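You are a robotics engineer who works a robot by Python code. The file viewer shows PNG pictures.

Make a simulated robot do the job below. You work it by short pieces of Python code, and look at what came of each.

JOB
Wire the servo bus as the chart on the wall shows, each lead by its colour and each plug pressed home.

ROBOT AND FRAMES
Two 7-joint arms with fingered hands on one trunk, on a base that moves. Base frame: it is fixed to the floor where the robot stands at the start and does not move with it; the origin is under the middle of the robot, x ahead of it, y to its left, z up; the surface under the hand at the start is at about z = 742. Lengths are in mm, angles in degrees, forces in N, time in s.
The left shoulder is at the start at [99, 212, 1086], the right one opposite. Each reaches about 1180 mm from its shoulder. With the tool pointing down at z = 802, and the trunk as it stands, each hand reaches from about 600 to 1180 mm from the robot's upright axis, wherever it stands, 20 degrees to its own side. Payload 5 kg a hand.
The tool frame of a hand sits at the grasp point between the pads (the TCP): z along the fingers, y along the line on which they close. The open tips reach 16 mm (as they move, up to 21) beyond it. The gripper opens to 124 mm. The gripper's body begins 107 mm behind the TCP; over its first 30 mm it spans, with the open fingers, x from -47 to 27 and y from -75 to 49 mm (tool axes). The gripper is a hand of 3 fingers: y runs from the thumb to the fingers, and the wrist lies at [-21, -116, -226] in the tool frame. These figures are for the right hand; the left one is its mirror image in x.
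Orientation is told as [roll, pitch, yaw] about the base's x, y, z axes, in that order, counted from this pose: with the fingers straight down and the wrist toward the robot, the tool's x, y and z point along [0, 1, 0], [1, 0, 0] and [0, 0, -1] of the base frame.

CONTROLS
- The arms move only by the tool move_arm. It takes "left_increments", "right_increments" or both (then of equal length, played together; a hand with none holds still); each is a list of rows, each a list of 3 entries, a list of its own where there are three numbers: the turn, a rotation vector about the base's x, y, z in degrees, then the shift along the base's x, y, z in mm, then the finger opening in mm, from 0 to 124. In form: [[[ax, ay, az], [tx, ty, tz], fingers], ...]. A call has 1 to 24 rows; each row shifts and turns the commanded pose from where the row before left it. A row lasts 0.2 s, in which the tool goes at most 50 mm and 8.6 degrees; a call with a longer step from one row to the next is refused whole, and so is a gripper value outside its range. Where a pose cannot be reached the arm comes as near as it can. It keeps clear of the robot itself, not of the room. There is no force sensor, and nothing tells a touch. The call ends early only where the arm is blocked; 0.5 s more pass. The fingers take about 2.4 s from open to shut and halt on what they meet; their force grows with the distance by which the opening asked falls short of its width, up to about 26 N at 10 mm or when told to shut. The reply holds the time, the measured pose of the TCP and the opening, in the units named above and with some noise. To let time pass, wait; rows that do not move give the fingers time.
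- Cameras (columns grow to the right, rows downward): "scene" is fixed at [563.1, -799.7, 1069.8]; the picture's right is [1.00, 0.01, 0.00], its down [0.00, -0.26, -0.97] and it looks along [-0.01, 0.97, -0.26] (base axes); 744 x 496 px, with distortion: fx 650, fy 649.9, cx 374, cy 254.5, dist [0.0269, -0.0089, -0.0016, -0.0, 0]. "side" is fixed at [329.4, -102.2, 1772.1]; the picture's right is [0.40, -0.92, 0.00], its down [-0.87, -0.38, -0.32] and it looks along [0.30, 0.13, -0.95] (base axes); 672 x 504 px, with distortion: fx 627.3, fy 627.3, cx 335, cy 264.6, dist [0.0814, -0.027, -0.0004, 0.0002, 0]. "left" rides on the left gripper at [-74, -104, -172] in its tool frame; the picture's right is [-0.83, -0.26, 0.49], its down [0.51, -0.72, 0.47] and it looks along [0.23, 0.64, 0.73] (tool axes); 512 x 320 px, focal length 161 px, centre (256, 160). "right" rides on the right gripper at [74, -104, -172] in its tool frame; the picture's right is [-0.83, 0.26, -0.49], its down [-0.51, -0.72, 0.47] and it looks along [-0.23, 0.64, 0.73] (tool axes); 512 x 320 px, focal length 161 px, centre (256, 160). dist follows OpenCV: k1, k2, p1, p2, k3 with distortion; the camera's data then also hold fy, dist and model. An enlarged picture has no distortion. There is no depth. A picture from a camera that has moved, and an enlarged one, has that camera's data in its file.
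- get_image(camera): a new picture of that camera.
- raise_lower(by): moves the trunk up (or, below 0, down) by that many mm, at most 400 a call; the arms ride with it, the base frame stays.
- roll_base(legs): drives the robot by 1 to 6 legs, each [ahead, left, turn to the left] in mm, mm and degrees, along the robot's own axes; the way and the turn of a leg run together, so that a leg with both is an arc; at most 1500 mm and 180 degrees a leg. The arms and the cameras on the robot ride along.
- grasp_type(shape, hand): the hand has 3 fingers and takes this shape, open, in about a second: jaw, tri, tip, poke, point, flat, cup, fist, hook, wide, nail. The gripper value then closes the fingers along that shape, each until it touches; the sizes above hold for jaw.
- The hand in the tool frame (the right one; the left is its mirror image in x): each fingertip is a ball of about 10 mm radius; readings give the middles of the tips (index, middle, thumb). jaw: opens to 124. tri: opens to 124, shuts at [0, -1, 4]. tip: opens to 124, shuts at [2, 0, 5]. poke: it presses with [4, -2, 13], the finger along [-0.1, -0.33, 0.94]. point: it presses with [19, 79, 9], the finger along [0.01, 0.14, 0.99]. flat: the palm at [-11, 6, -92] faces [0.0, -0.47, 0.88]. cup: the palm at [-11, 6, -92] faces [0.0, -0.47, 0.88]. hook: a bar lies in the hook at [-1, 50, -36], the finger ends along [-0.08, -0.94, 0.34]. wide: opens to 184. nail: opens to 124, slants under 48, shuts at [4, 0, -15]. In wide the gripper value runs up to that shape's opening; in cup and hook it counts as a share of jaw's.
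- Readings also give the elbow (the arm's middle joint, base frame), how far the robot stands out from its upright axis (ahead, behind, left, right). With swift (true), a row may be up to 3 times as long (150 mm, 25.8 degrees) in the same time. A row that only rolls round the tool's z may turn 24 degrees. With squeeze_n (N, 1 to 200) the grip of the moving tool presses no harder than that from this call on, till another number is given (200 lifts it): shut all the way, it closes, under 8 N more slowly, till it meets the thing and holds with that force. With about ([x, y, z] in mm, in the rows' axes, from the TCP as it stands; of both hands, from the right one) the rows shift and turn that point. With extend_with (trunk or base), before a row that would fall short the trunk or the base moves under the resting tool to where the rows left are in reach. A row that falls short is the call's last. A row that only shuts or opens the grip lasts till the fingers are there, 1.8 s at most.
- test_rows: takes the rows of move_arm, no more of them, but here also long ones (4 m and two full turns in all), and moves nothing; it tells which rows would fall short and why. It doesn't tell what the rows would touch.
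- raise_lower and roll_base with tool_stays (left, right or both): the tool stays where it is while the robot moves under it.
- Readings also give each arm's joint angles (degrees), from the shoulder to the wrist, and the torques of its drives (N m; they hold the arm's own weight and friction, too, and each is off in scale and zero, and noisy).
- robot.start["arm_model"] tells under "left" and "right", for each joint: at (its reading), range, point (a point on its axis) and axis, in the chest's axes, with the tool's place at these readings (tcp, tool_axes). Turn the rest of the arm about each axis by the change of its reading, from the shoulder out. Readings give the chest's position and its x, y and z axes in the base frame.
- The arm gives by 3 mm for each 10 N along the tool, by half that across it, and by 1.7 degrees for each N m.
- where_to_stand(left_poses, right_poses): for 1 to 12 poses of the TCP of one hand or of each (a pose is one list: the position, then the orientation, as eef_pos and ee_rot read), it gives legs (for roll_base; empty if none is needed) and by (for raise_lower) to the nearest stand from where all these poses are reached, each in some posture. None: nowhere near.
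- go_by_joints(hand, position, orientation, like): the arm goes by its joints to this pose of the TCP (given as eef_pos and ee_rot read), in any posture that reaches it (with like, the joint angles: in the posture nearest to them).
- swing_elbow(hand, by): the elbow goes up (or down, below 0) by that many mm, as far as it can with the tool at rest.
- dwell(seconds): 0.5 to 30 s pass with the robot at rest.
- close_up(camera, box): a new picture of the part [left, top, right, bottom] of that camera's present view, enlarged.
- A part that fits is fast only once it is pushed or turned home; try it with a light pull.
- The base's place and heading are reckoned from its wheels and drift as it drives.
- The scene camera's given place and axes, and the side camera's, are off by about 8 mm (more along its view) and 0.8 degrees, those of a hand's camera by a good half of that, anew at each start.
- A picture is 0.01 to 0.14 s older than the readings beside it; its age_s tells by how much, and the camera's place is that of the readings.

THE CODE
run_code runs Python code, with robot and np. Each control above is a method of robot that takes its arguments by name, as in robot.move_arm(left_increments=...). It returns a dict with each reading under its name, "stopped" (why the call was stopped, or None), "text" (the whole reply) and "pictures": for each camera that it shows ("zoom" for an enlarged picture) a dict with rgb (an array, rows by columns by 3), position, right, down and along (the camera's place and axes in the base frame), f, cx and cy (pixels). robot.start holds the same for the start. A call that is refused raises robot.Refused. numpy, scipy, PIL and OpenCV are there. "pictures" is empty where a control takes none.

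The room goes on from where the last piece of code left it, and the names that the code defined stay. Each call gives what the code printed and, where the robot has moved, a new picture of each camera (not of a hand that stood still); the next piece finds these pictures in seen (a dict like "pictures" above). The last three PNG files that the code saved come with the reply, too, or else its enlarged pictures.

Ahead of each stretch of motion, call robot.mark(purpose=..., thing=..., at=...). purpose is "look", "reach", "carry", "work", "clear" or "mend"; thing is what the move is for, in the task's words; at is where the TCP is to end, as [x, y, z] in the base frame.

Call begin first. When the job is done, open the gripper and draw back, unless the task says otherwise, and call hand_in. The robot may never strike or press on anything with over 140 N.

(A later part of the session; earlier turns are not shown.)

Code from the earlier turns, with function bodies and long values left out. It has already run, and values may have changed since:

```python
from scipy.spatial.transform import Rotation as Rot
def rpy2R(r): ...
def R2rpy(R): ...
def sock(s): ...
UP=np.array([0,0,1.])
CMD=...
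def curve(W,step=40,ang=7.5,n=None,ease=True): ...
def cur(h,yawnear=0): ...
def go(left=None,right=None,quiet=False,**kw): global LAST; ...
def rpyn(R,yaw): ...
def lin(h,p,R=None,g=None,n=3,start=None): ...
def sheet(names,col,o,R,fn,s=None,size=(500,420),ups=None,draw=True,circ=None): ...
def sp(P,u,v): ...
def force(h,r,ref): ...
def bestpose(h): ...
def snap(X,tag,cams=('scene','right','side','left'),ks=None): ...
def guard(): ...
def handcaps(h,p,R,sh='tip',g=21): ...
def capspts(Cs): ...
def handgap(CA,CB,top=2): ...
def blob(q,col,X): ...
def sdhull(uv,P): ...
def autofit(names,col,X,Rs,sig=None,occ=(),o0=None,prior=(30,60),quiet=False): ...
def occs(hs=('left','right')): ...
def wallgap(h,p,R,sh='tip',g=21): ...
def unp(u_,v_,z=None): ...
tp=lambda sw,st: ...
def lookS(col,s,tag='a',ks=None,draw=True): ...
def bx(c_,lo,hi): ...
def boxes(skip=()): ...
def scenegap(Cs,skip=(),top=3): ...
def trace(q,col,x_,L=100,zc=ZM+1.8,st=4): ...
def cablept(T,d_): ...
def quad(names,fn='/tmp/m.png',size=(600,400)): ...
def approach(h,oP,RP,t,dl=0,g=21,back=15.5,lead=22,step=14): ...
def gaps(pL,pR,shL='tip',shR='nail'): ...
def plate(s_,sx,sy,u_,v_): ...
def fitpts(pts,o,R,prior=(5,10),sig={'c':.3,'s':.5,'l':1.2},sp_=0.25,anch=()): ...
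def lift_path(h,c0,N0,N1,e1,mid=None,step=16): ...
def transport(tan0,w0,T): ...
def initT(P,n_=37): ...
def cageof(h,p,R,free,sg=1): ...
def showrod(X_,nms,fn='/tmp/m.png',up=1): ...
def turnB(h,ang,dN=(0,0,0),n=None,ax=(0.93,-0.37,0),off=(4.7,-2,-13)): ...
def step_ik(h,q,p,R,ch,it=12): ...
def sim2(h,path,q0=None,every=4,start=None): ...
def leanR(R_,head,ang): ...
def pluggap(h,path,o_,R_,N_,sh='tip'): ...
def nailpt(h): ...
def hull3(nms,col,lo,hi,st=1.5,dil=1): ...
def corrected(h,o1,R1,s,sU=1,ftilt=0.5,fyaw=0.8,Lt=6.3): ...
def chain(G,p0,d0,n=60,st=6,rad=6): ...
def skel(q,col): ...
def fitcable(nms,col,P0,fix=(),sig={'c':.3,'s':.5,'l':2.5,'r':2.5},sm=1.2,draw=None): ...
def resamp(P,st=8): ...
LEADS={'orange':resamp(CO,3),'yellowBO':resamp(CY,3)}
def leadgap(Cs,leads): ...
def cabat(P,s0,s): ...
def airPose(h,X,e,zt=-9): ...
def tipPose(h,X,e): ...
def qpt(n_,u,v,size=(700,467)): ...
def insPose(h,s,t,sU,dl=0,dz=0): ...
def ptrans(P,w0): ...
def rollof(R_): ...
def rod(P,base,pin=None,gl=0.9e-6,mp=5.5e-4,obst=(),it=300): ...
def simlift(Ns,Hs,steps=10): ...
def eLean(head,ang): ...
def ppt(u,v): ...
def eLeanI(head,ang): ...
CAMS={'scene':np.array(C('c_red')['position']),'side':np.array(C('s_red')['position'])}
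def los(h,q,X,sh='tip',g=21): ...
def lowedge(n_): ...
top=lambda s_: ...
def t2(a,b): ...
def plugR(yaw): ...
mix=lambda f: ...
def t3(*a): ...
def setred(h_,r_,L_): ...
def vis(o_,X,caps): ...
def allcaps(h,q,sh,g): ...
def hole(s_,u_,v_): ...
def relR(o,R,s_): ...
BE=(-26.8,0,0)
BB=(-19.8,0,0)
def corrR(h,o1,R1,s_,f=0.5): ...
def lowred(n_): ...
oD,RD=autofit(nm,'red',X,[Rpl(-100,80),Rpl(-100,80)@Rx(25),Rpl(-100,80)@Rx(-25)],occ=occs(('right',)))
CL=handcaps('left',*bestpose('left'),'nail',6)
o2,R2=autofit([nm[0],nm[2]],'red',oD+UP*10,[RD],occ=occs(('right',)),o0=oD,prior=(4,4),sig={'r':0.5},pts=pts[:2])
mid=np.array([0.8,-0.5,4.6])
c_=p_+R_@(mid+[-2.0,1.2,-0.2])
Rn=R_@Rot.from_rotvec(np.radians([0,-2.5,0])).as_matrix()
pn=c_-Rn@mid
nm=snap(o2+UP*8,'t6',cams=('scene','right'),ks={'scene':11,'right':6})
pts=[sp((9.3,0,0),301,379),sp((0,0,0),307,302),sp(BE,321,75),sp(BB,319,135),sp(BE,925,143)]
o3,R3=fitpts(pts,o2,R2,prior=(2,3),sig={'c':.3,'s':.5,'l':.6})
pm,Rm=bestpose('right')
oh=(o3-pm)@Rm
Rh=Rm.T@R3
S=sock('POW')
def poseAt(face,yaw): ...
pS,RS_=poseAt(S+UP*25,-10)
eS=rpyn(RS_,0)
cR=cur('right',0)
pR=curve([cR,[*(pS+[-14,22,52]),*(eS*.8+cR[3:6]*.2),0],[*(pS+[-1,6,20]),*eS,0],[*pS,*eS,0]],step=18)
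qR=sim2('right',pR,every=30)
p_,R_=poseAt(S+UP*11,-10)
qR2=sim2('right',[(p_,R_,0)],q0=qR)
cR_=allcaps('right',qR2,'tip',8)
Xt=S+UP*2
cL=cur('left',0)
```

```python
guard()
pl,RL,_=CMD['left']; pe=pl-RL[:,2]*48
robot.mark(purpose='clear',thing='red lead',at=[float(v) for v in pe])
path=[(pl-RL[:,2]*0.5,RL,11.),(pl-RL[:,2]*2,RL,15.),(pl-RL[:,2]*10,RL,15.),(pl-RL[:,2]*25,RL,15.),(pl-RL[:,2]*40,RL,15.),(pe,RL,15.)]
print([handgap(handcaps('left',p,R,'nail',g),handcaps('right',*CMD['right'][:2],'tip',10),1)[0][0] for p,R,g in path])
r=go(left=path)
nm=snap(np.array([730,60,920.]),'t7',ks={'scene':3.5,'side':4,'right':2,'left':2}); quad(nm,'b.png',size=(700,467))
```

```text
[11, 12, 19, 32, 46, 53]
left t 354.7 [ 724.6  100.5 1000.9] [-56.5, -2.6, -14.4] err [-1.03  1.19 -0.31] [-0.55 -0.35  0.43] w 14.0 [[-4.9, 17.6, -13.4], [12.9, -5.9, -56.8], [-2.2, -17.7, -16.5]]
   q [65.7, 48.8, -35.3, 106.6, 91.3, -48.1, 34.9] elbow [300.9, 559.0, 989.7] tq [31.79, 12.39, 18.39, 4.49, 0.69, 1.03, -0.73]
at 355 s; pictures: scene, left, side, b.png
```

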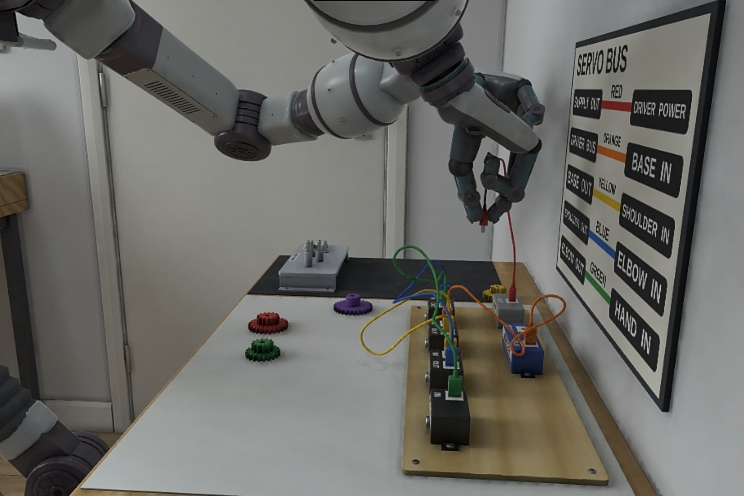

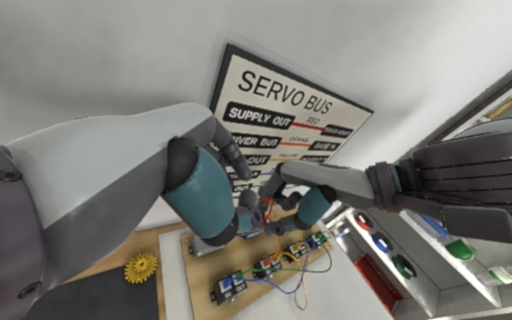

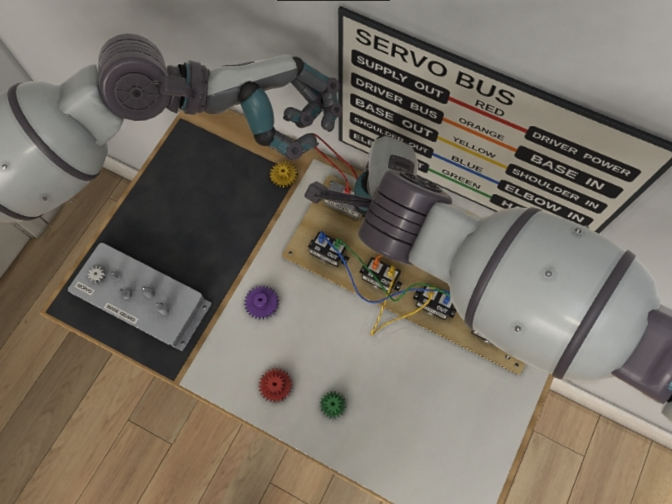

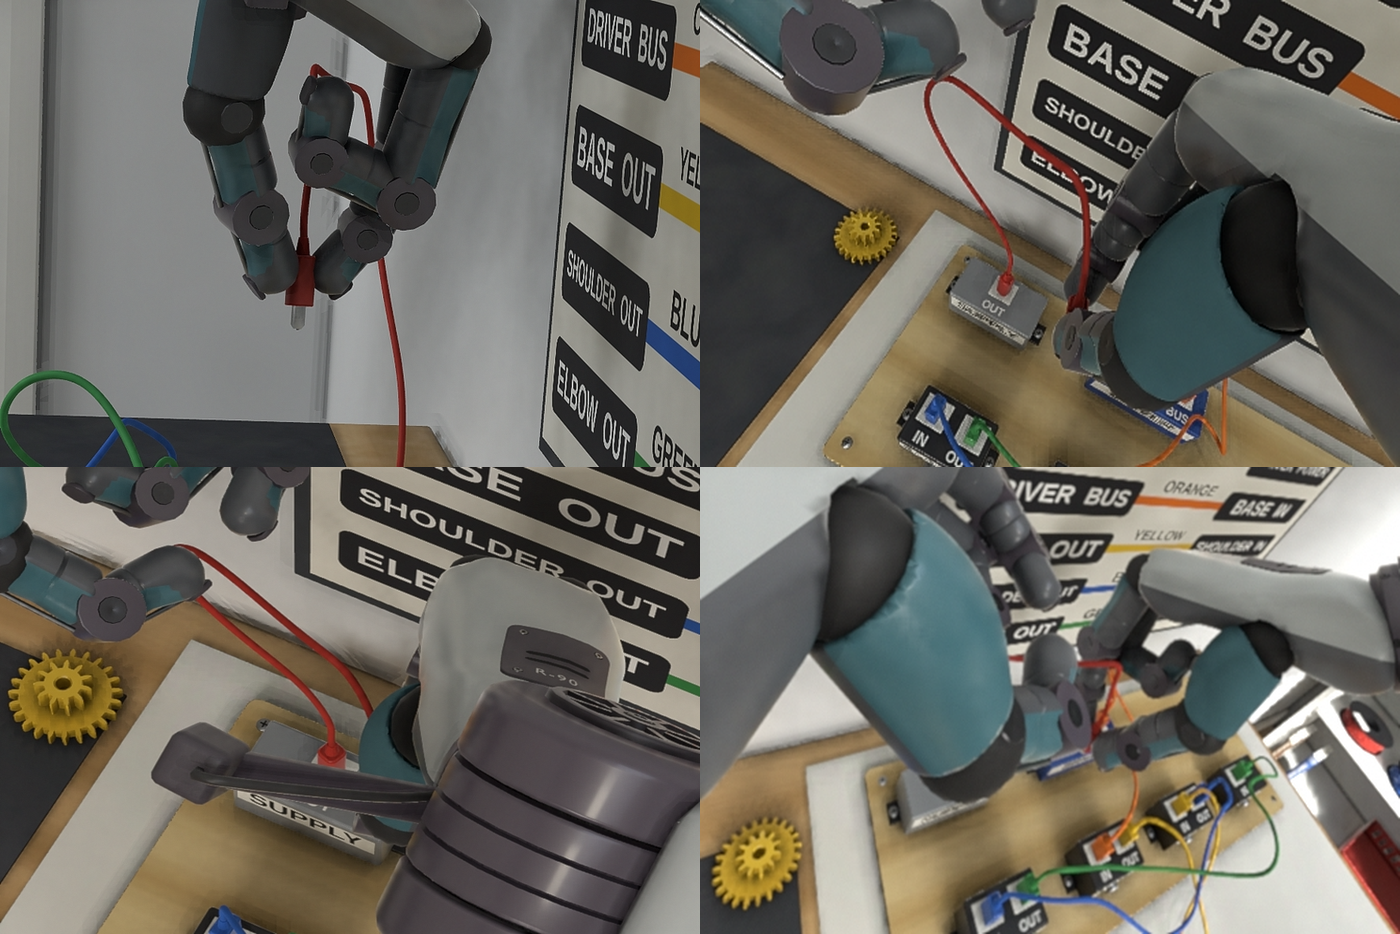

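```python
guard()
YW=-7; pS,RS_=poseAt(S+UP*24,YW); eS=rpyn(RS_,0); cR=cur('right',0)
pR=curve([cR,[*(pS+[-14,22,52]),*(eS*.8+cR[3:6]*.2),0],[*(pS+[-1,6,20]),*eS,0],[*pS,*eS,0]],step=18)
c1=cur('left',0); pL=curve([c1,[716,140,1005,-53,-2.5,-14,15],[705,168,972,-48,-3,-14,15]],n=len(pR))
sim2('left',pL,every=30); print(gaps(pL,pR,'nail','tip'))
robot.mark(purpose='carry',thing='red lead second plug to DRIVER POWER',at=[float(v) for v in pS])
r=go(left=pL,right=pR,squeeze_n=26)
nm=snap(S+UP*20,'p1',ks={'scene':11,'left':9,'right':6,'side':11})
sheet(nm,'red',S+UP*20,plugR(YW),'a.png',s='POW',size=(700,600),draw=False)
```

```text
0 [ 724.  106. 1003.] [ 66.  49. -35. 106.  92. -49.  34.] elb [300. 560. 990.] (158, 140) 0.0
8 [705. 168. 972.] [ 62.  56. -34. 109.  91. -48.  30.] elb [ 258.  598. 1013.] (173, 171) 0.0
left worst (table, wall) [158 140] miss 0.0 joint step 1
[71, 100, 128, 147, 160, 170, 179, 186, 188]
left t 357.0 [703.7 169.4 971.9] [-48.4, -3.1, -13.9] err [-1.3  1.4 -0.1] [-0.41 -0.    0.08] w 14.0 [[-4.9, 17.6, -13.4], [12.9, -5.9, -56.8], [-2.2, -17.7, -16.5]]
   q [61.5, 56.0, -33.0, 108.9, 91.1, -48.5, 29.6] elbow [255.1, 599.0, 1009.8] tq [28.71, 16.83, 18.93, 3.82, 0.56, 0.95, -0.63]
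right t 357.0 [749.2 -35.9 818.8] [24.4, -0.4, -7.1] err [-1.18 -1.09  0.04] [ 0.06  0.07 -0.1 ] w 9.2 [[3.3, 13.2, 4.0], [-12.2, -3.3, -71.0], [-0.5, -11.2, 1.8]]
   q [106.2, 43.3, -102.5, 109.3, 32.5, -49.6, 105.6] elbow [438.8, -515.5, 1148.0] tq [35.71, 2.91, 15.91, 5.14, -1.08, 0.16, 0.2]
at 357 s; pictures: scene, right, left, side, a.png
```

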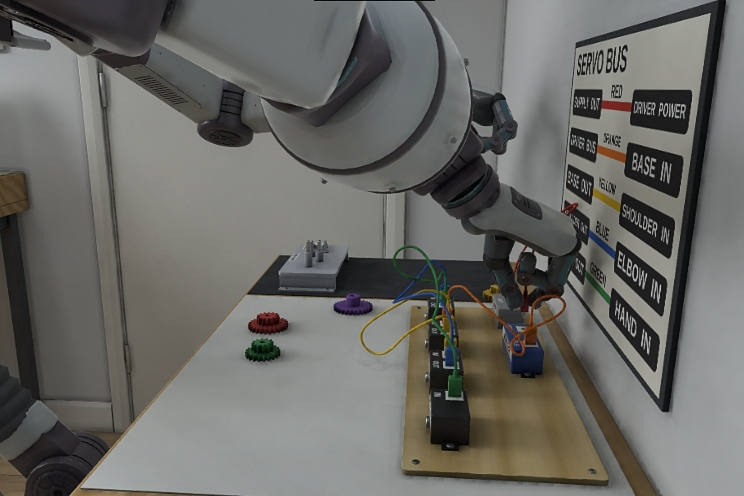

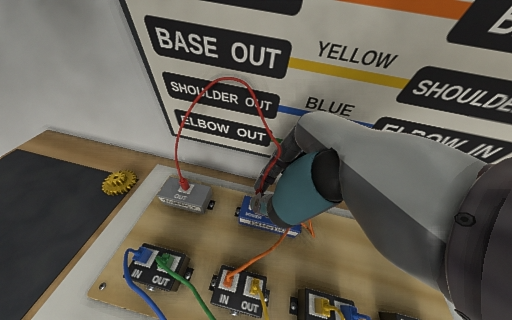

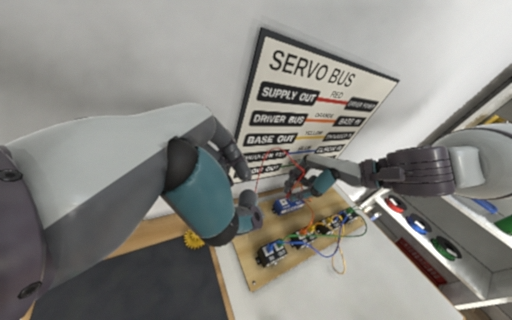

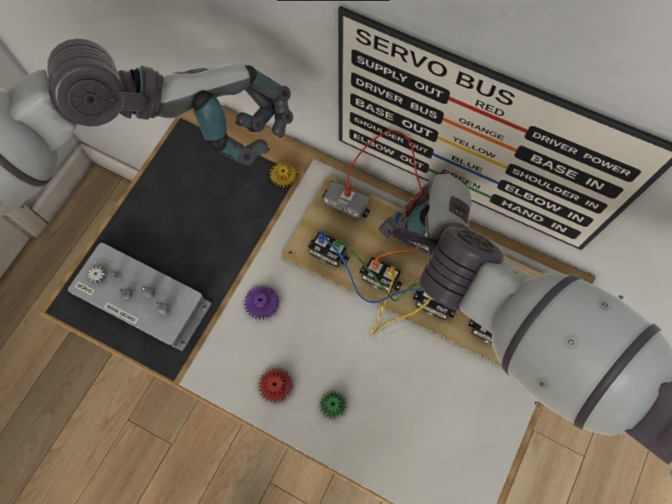

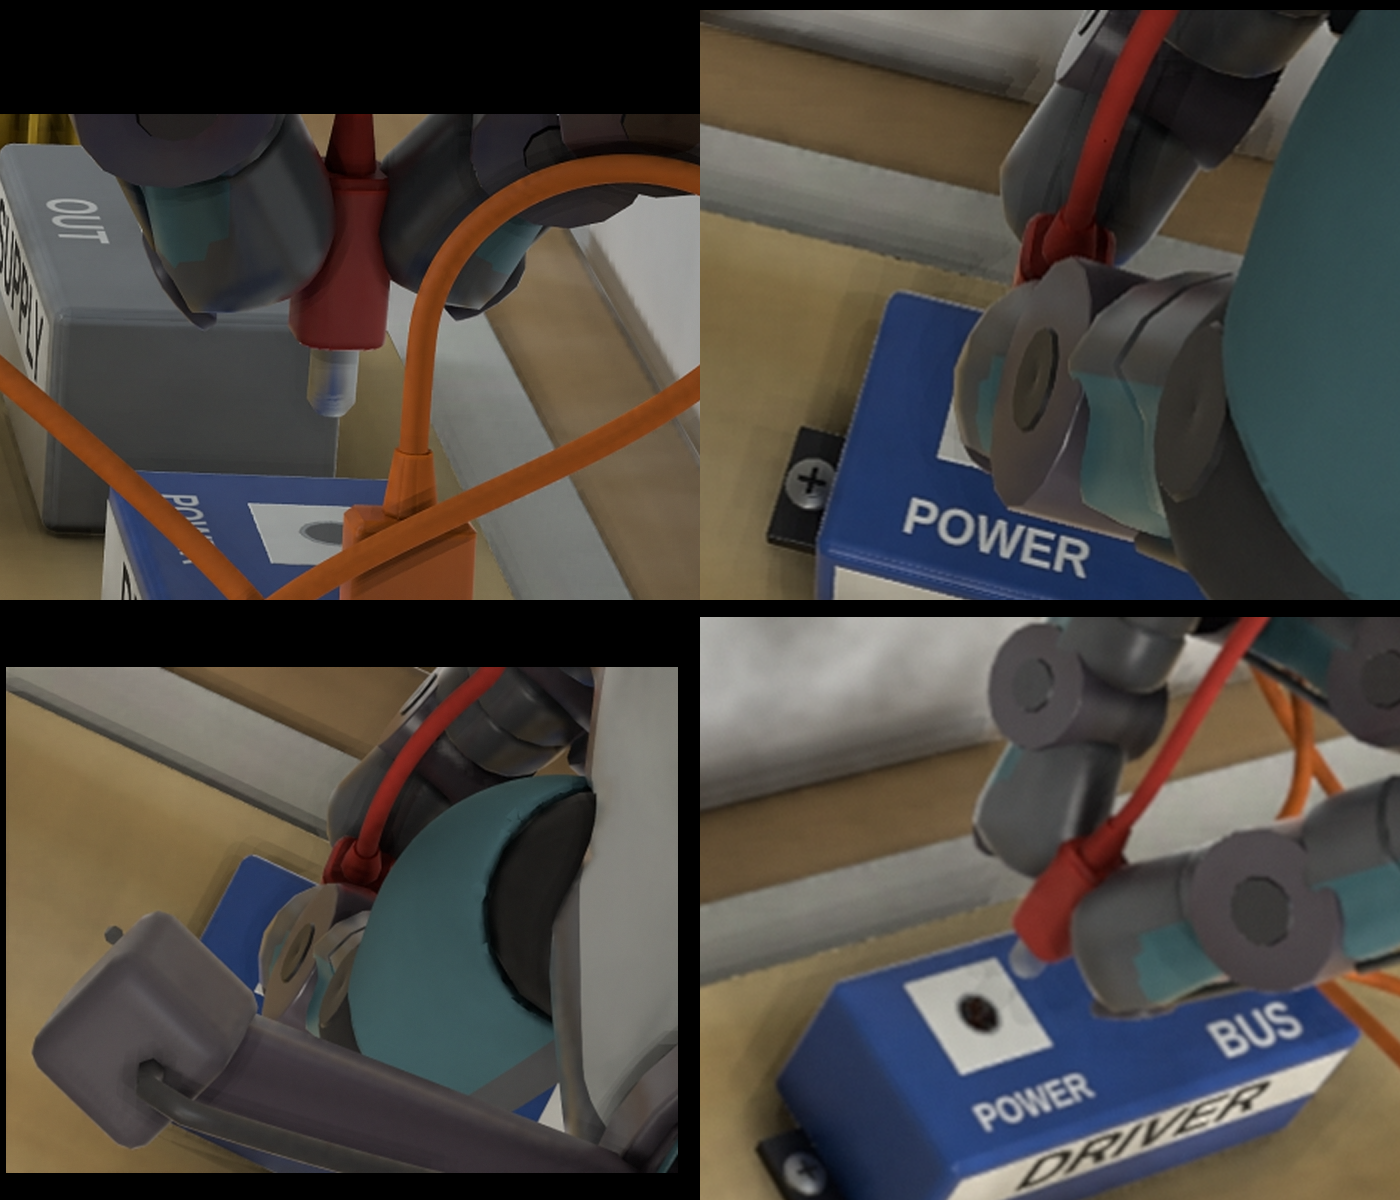

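```python
guard()
pts=[sp((9.3,0,0),331,413),sp((0,0,0),338,337),sp(BB,351,171),sp((9.3,0,0),1024,967),sp(BE,1115,826),sp(BB,1095,856),sp(BE,1076,222),sp(BB,1065,251),sp(BE,368,846),sp(BB,360,866)]
anch=[hole('POW',333,533),hole('POW',979,1014)]
o1,R1=fitpts(pts,S+UP*24,plugR(YW),prior=(3,6),anch=anch); relR(o1,R1,'POW')
sheet(nm,'red',o1,R1,'a.png',s='POW',size=(700,600),draw=True)
pf,Rt=corrR('right',o1,R1,'POW',0.8); Co=handcaps('right',pf,Rt,'tip',10); print(pf,R2rpy(Rt),leadgap(Co,LEADS)[:2],scenegap(Co,top=3),wallgap('right',pf,Rt,'tip',18))
```

```text
res mm [ 0.   0.3 -0.1  0.  -0.  -0.1 -0.3  0.1  0.  -0.   0.2 -0.2 -0.3 -0.3  0.2  0.2 -0.4  0.   0.2 -0.   0.1 -0.  -0.   0. ] shifts [-0.  -0.1 -0.2  1.4  0.1  1.2  0.3  0. ] sd [0.2 0.4 0.2 0.8 0.4 6. ]
tip-socket [-1.36 -0.58 14.33] tilt deg [-0.6 -0.8]
[751.53 -34.51 795.1 ] [25.01 -0.85 -7.01] [(-2, 'oloop', 'mid3'), (10, 'orange', 'thenar')] [(3, 'drv', 'th2'), (10, 'bBUS', 'mid2'), (10, 'wall', 'mid1')] 10.0
at 357 s; pictures: a.png
```

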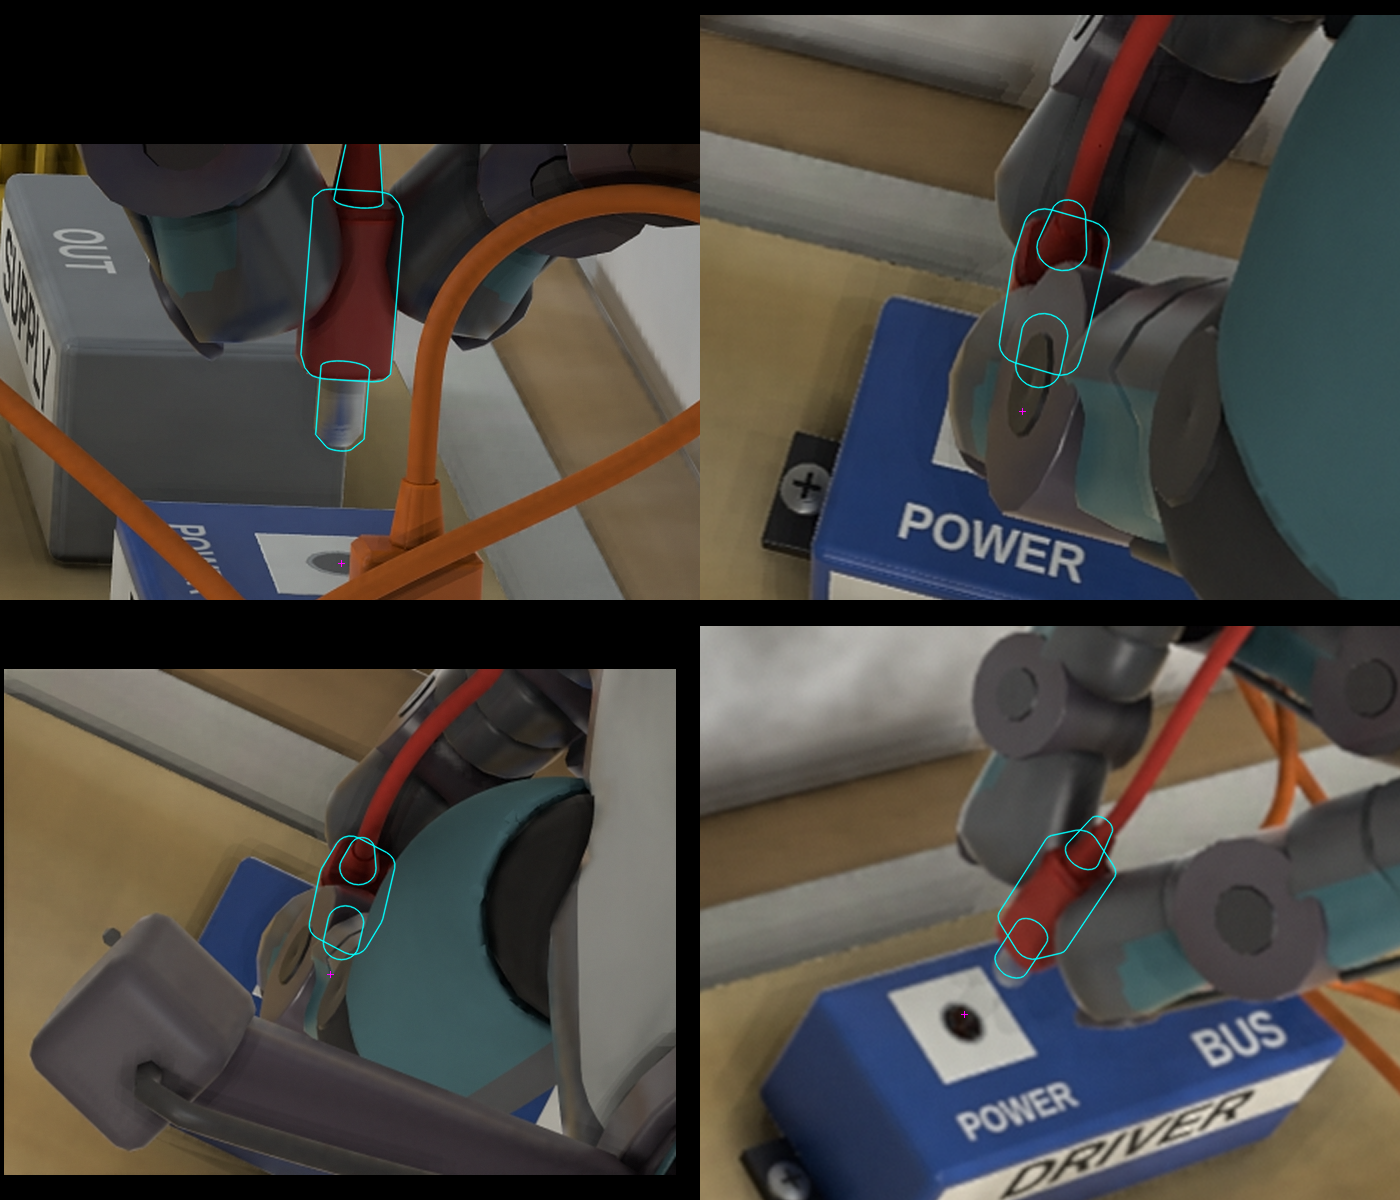

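```python
guard()
pf=pf+[-0.3,-0.2,0]
robot.mark(purpose='work',thing='red lead second plug into DRIVER POWER',at=[float(v) for v in pf])
r=go(right=lin('right',pf+UP*(9.3+2.0),Rt,0.,n=3)); ref=r['right_joint torques']
nm=snap(S+UP*12,'p2',ks={'scene':14,'left':10,'right':6,'side':11})
sheet(nm,'red',S+UP*11,plugR(YW),'a.png',s='POW',size=(700,600),draw=False)
```

```text
right t 357.9 [749.3 -35.6 804.7] [24.9, -0.7, -7.1] err [-1.93 -0.89 -1.7 ] [-0.09  0.16 -0.09] w 8.6 [[3.3, 13.2, 4.0], [-12.2, -3.3, -71.0], [-0.7, -9.1, 1.5]]
   q [104.5, 43.2, -102.2, 108.5, 30.4, -48.6, 106.3] elbow [434.4, -514.6, 1133.8] tq [35.36, 2.85, 16.59, 5.44, -0.94, 0.26, 0.1]
at 358 s; pictures: scene, right, side, a.png
```

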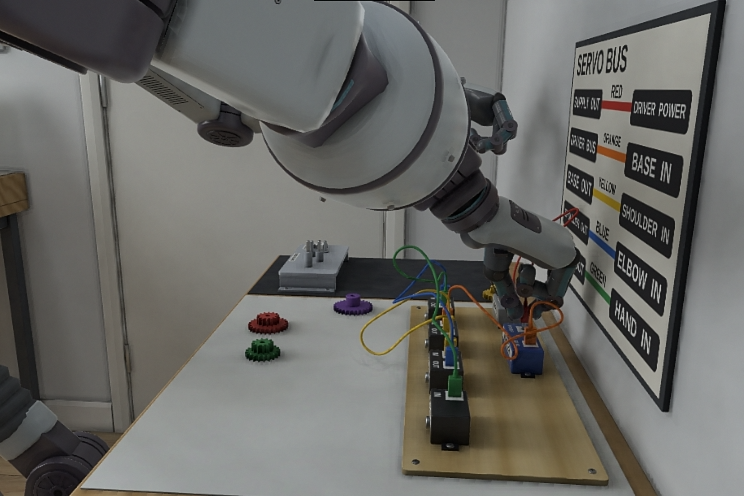

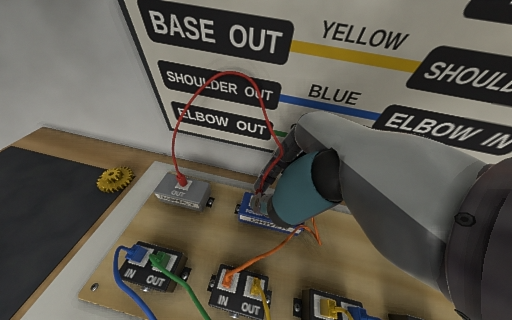

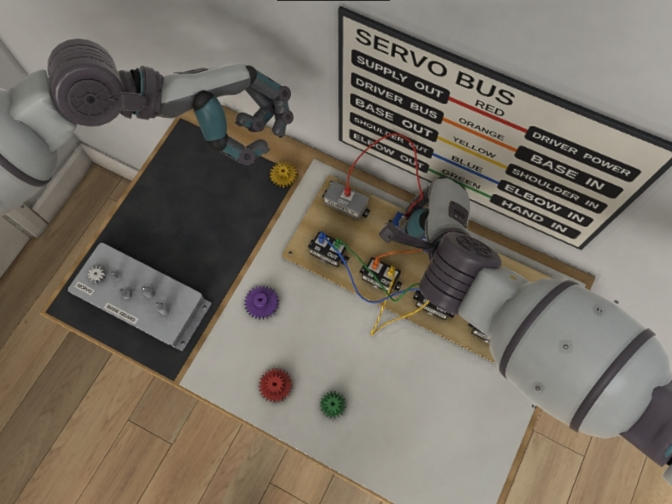

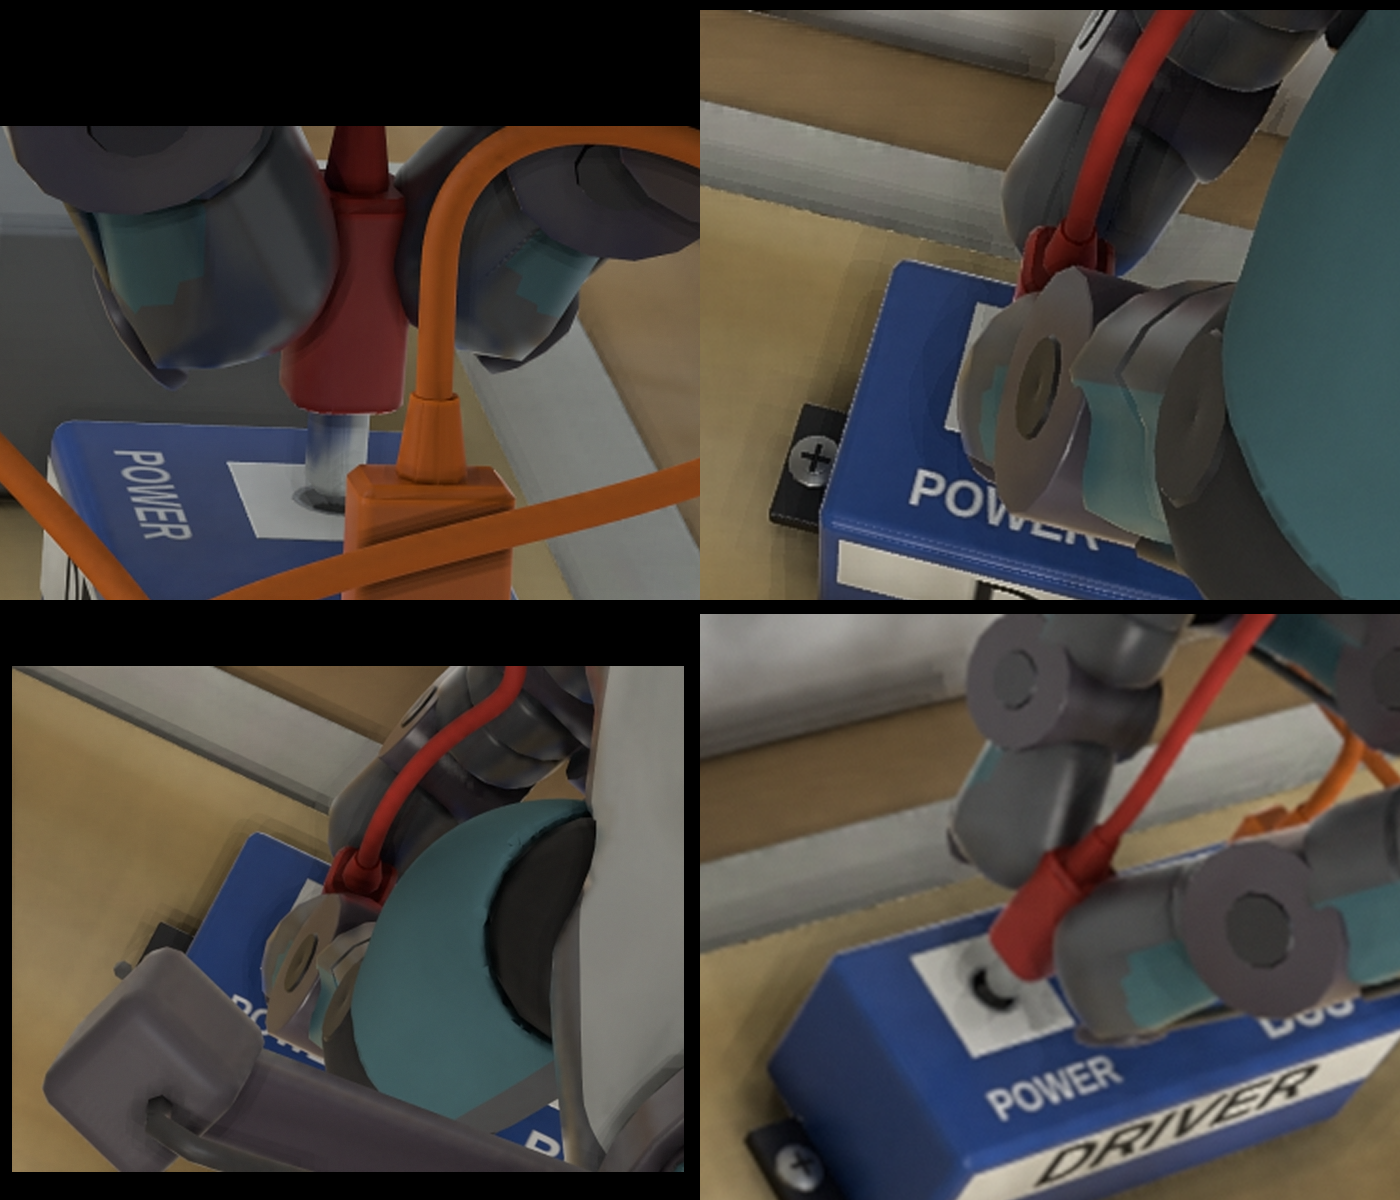

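```python
guard()
pts=[sp((9.3,0,0),333,494),sp((0,0,0),342,397),sp(BB,358,187),sp((9.3,0,0),998,984),sp(BE,1106,836),sp(BB,1083,868),sp(BE,1077,234),sp(BB,1066,262),sp(BE,368,857)]
anch=[hole('POW',336,500),hole('POW',992,990)]
o1,R1=fitpts(pts,S+UP*10.3,plugR(YW),prior=(3,6),anch=anch); relR(o1,R1,'POW')
d_=(o1+R1[:,0]*9.3-S); p0,Rt,_=CMD['right']
sh=-np.r_[d_[:2]*.7,0]; pf=p0+sh-UP*(d_[2]+9.3); print(sh,pf)
if np.linalg.norm(sh)<1.3:
    r=go(right=[(pf+UP*z_,Rt,0.) for z_ in(8.5,6.5,4.5,3)]); print(force('right',r,ref))
    nm=snap(S+UP*10,'p3',cams=('scene','left'),ks={'scene':12,'left':9})
    sheet(nm,'red',S+UP*4,plugR(YW),'a.png',s='POW',size=(700,600),draw=False)
```

```text
res mm [ 0.2 -0.   0.  -0.  -0.2  0.  -0.   0.3 -0.1 -0.   0.1 -0.2 -0.2 -0.3  0.2  0.2 -0.   0.1 -0.   0.   0.  -0.1] shifts [ 0.  -0.  -0.8  1.5 -0.2  0.8  0.  -0.3] sd [0.2 0.3 0.2 0.6 0.5 6. ]
tip-socket [-0.16 -0.5   0.81] tilt deg [0.6 0.9]
[ 0.11  0.35 -0.  ] [751.34 -34.36 796.29]
right t 359.1 [750.5 -35.1 801.8] [24.9, -0.7, -7.1] err [-0.84 -0.74  2.51] [-0.09  0.16 -0.09] w 8.6 [[3.3, 13.2, 4.0], [-12.2, -3.3, -71.0], [-0.7, -9.1, 1.5]]
   q [104.0, 43.0, -102.0, 108.1, 30.0, -48.5, 106.4] elbow [436.8, -512.8, 1132.1] tq [32.52, 3.1, 14.69, 5.75, -0.71, 0.15, -0.01]
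[1.63 0.39 2.72]
at 359 s; pictures: scene, right, side, a.png
```

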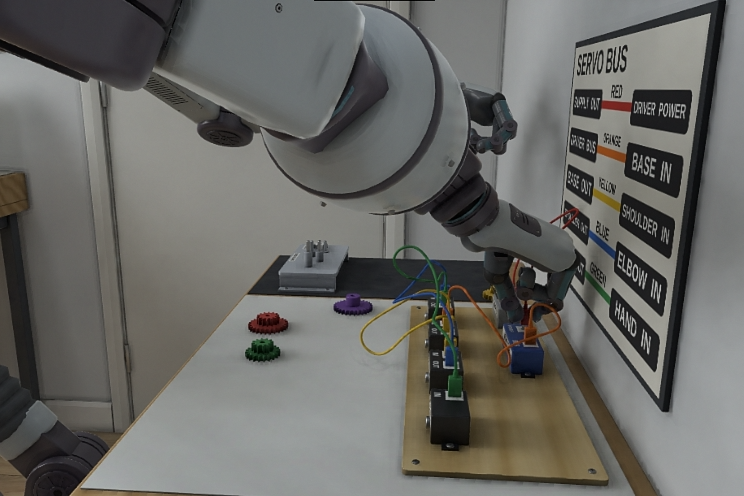

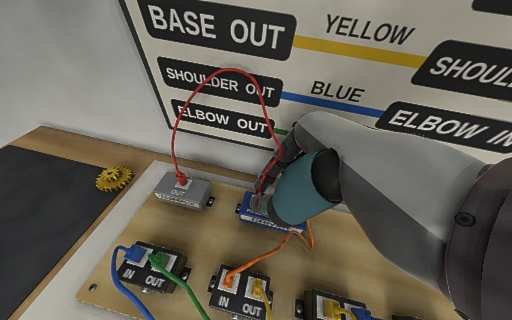

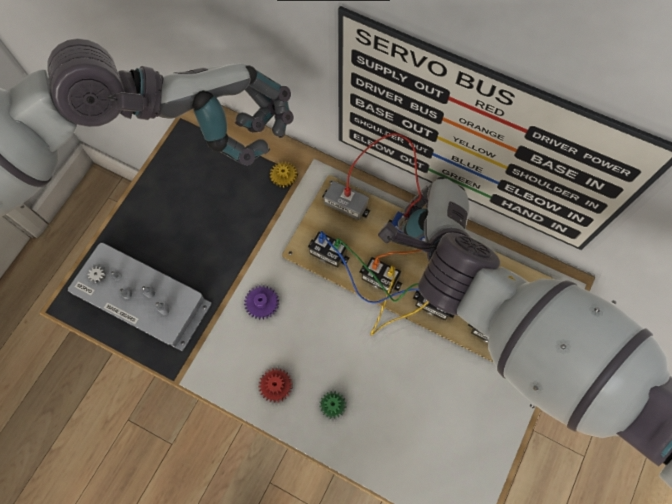

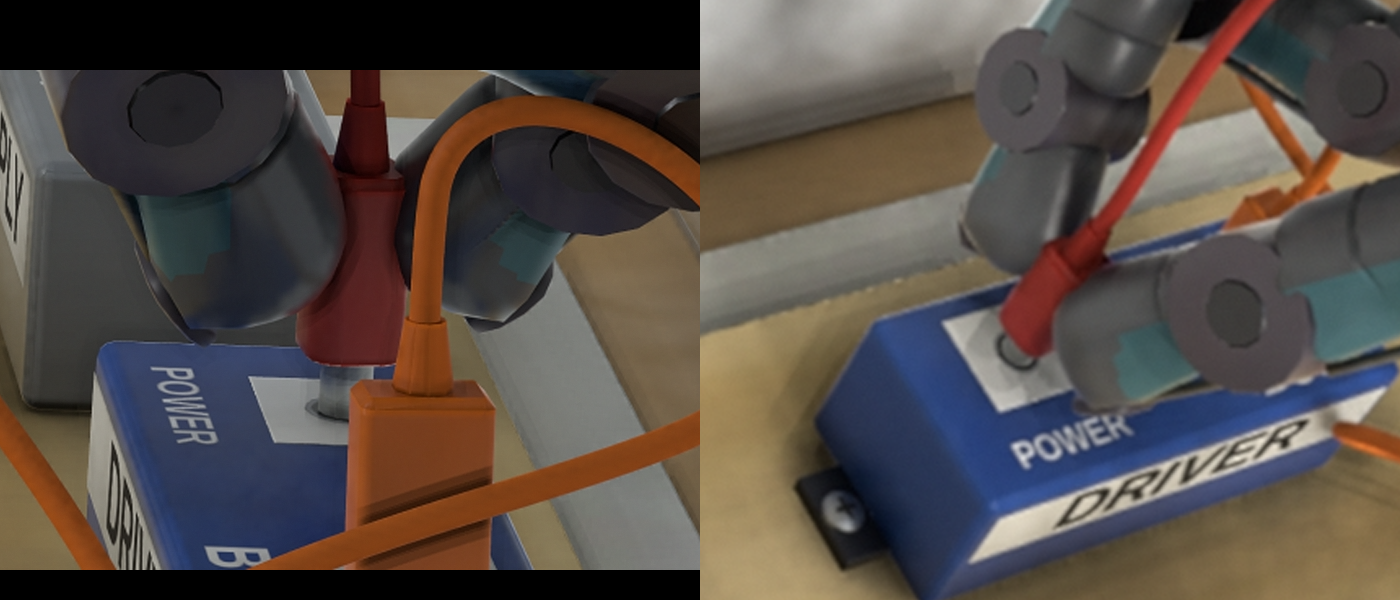

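```python
guard()
pf=pf+[-0.2,0,-0.6]
r=go(right=[(pf+UP*z_,Rt,0.) for z_ in(1,-1.5,-4,-6.5,-9)]); print(force('right',r,ref))
nm=snap(S+UP*10,'p4',cams=('scene','left'),ks={'scene':12,'left':9})
sheet(nm,'red',S+UP*4,plugR(YW),'a.png',s='POW',size=(700,600),draw=False)
```

```text
right t 360.4 [751.  -34.7 794.7] [25.0, -1.1, -7.0] err [-0.14 -0.34  8.01] [-0.04 -0.25  0.01] w 8.6 [[3.3, 13.2, 4.0], [-12.2, -3.3, -71.0], [-0.7, -9.1, 1.5]]
   q [103.8, 42.8, -102.6, 107.7, 28.9, -47.9, 107.1] elbow [436.8, -512.3, 1131.6] tq [26.98, 1.95, 9.42, 4.92, 0.2, -0.4, -0.2]
[ 0.77 -1.62 12.06]
at 360 s; pictures: scene, right, side, a.png
```

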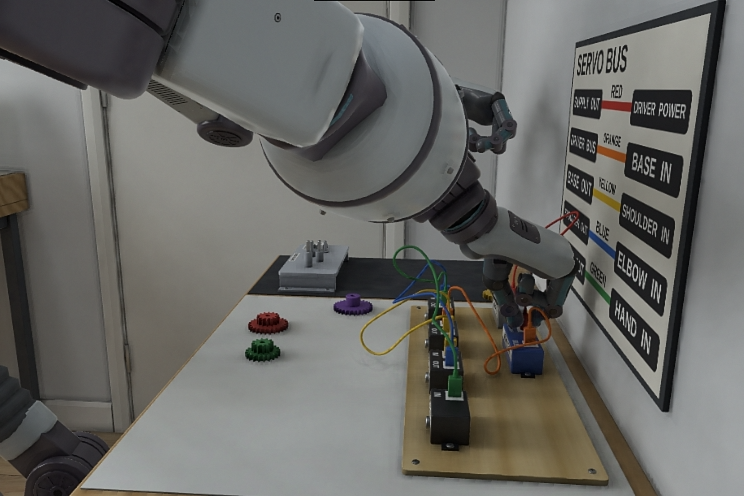

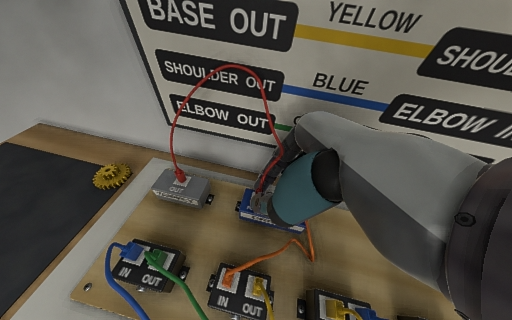

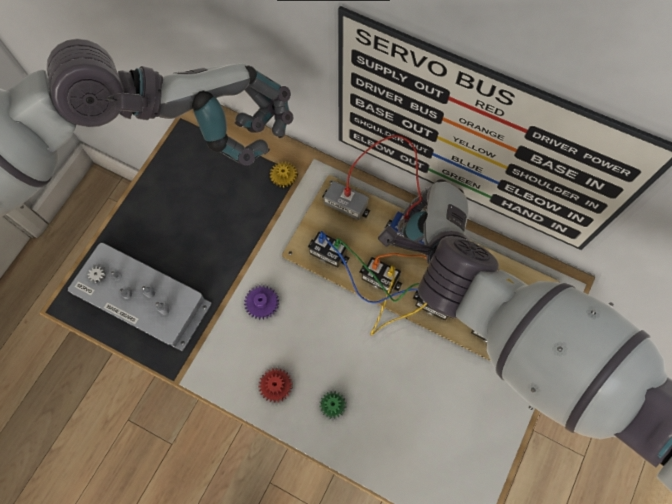

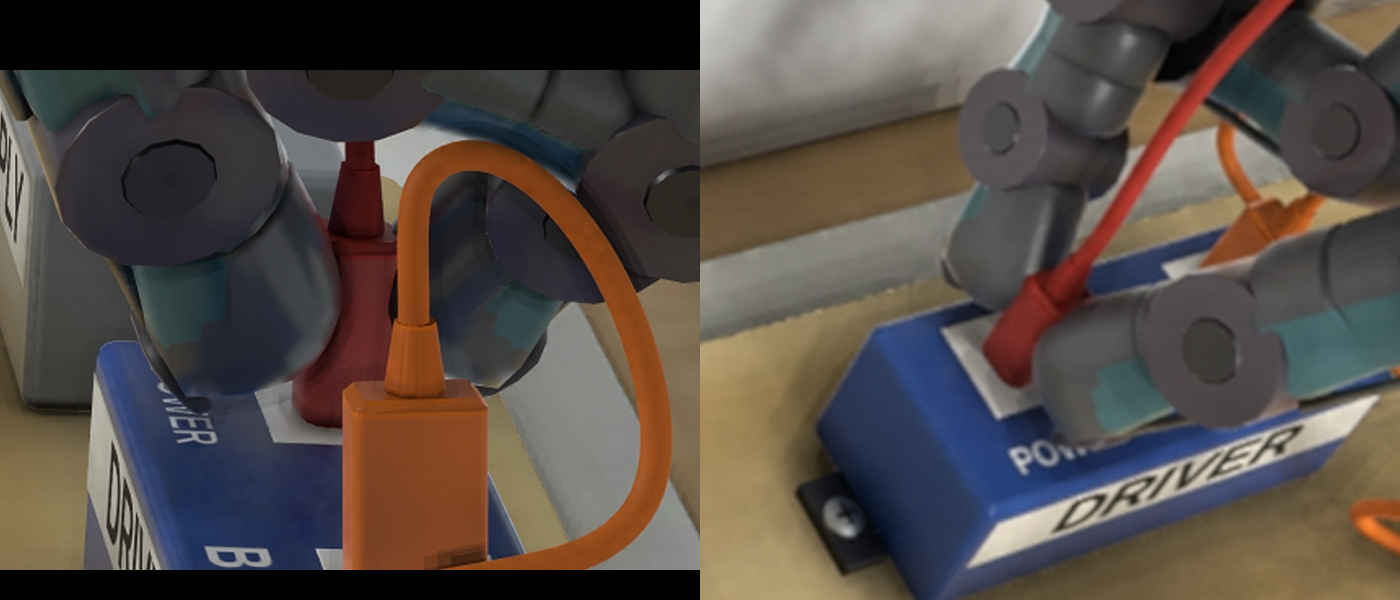

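```python
guard()
robot.mark(purpose='work',thing='red lead plug in DRIVER POWER: light pull',at=[float(v) for v in pf+UP*2])
r=go(right=[(pf+UP*z_,Rt,0.) for z_ in(-4,0,2)]); print(force('right',r,ref))
nm=snap(S+UP*10,'p5',cams=('scene','left'),ks={'scene':12,'left':9})
sheet(nm,'red',S+UP*4,plugR(YW),'a.png',s='POW',size=(700,600),draw=False)
```

```text
right t 361.8 [749.4 -33.5 797. ] [24.8, -0.6, -7.1] err [-1.74  0.86 -0.69] [-0.18  0.27 -0.09] w 8.2 [[2.9, 13.2, 4.7], [-12.2, -3.3, -71.0], [-1.5, -10.4, 1.7]]
   q [104.0, 42.9, -102.3, 108.2, 29.6, -48.5, 106.7] elbow [433.7, -510.4, 1134.4] tq [39.63, 1.65, 20.26, 7.29, -1.35, 0.77, 0.25]
[ 1.21 -0.77 -6.91]
at 362 s; pictures: scene, side, a.png
```

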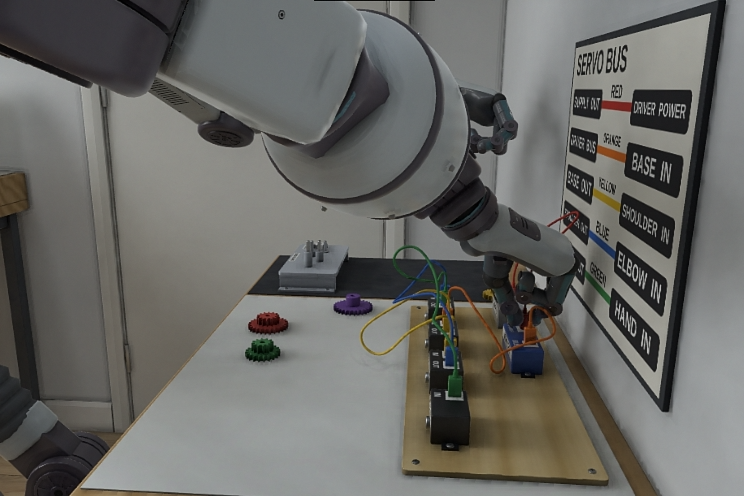

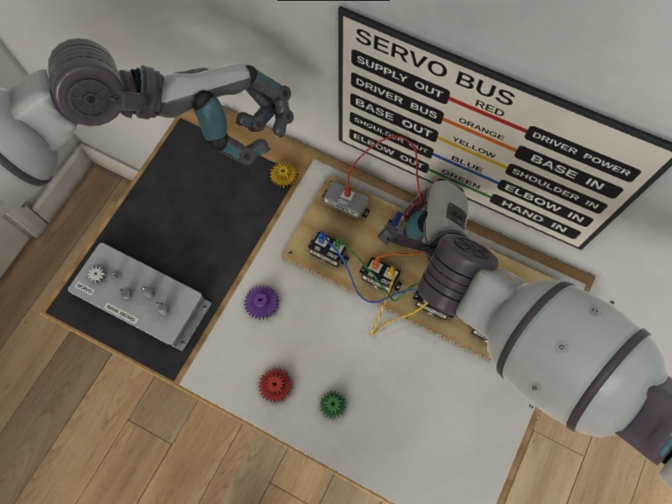

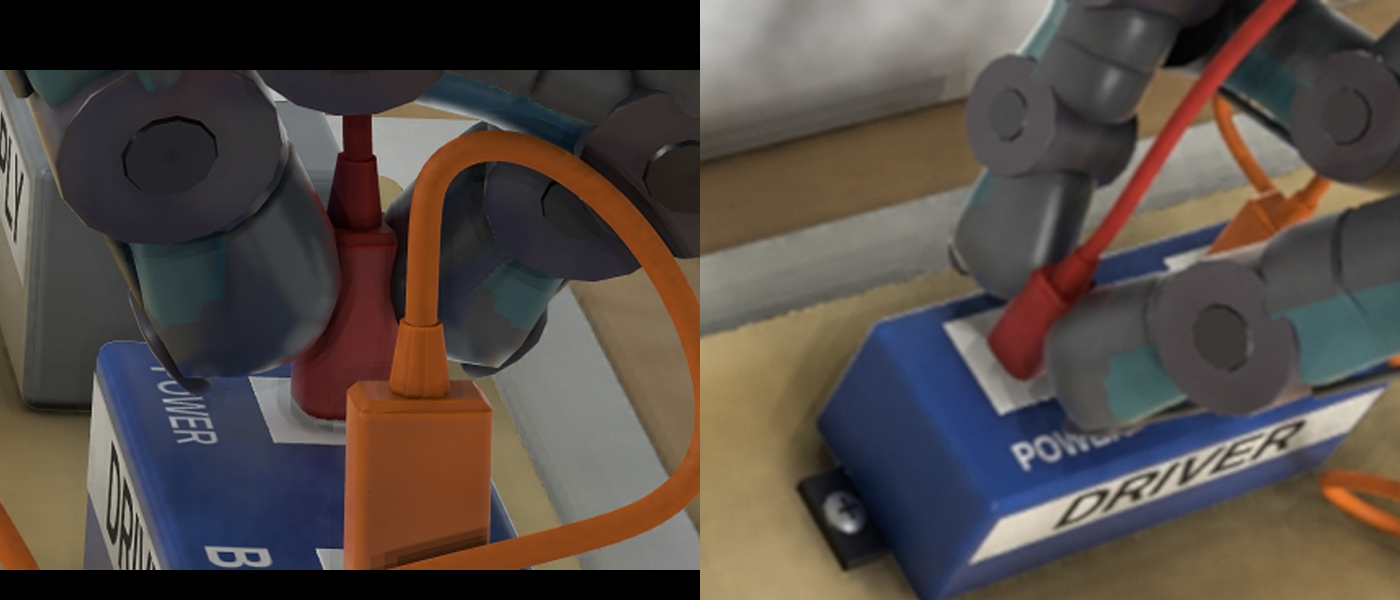

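```python
guard()
robot.mark(purpose='work',thing='red lead plug in DRIVER POWER: press home',at=[float(v) for v in pf])
r=go(right=[(pf+UP*z_,Rt,0.) for z_ in(-2,-6,-9.5)]); print(force('right',r,ref))
nm=snap(S+UP*10,'p6',cams=('scene','left'),ks={'scene':12,'left':9})
sheet(nm,'red',S+UP*4,plugR(YW),'a.png',s='POW',size=(700,600),draw=False)
```

```text
right t 362.6 [749.8 -33.4 794.1] [25.0, -1.0, -6.9] err [-1.34  0.96  7.91] [-0.03 -0.15  0.11] w 8.2 [[2.8, 13.2, 3.9], [-12.2, -3.3, -71.0], [-1.5, -10.4, 1.7]]
   q [103.4, 42.8, -102.0, 107.7, 29.0, -48.1, 106.7] elbow [438.2, -512.3, 1129.5] tq [29.94, 2.11, 11.86, 3.71, -0.47, -0.06, -0.07]
[-2.65 -2.13  9.9 ]
at 363 s; pictures: scene, side, a.png
```

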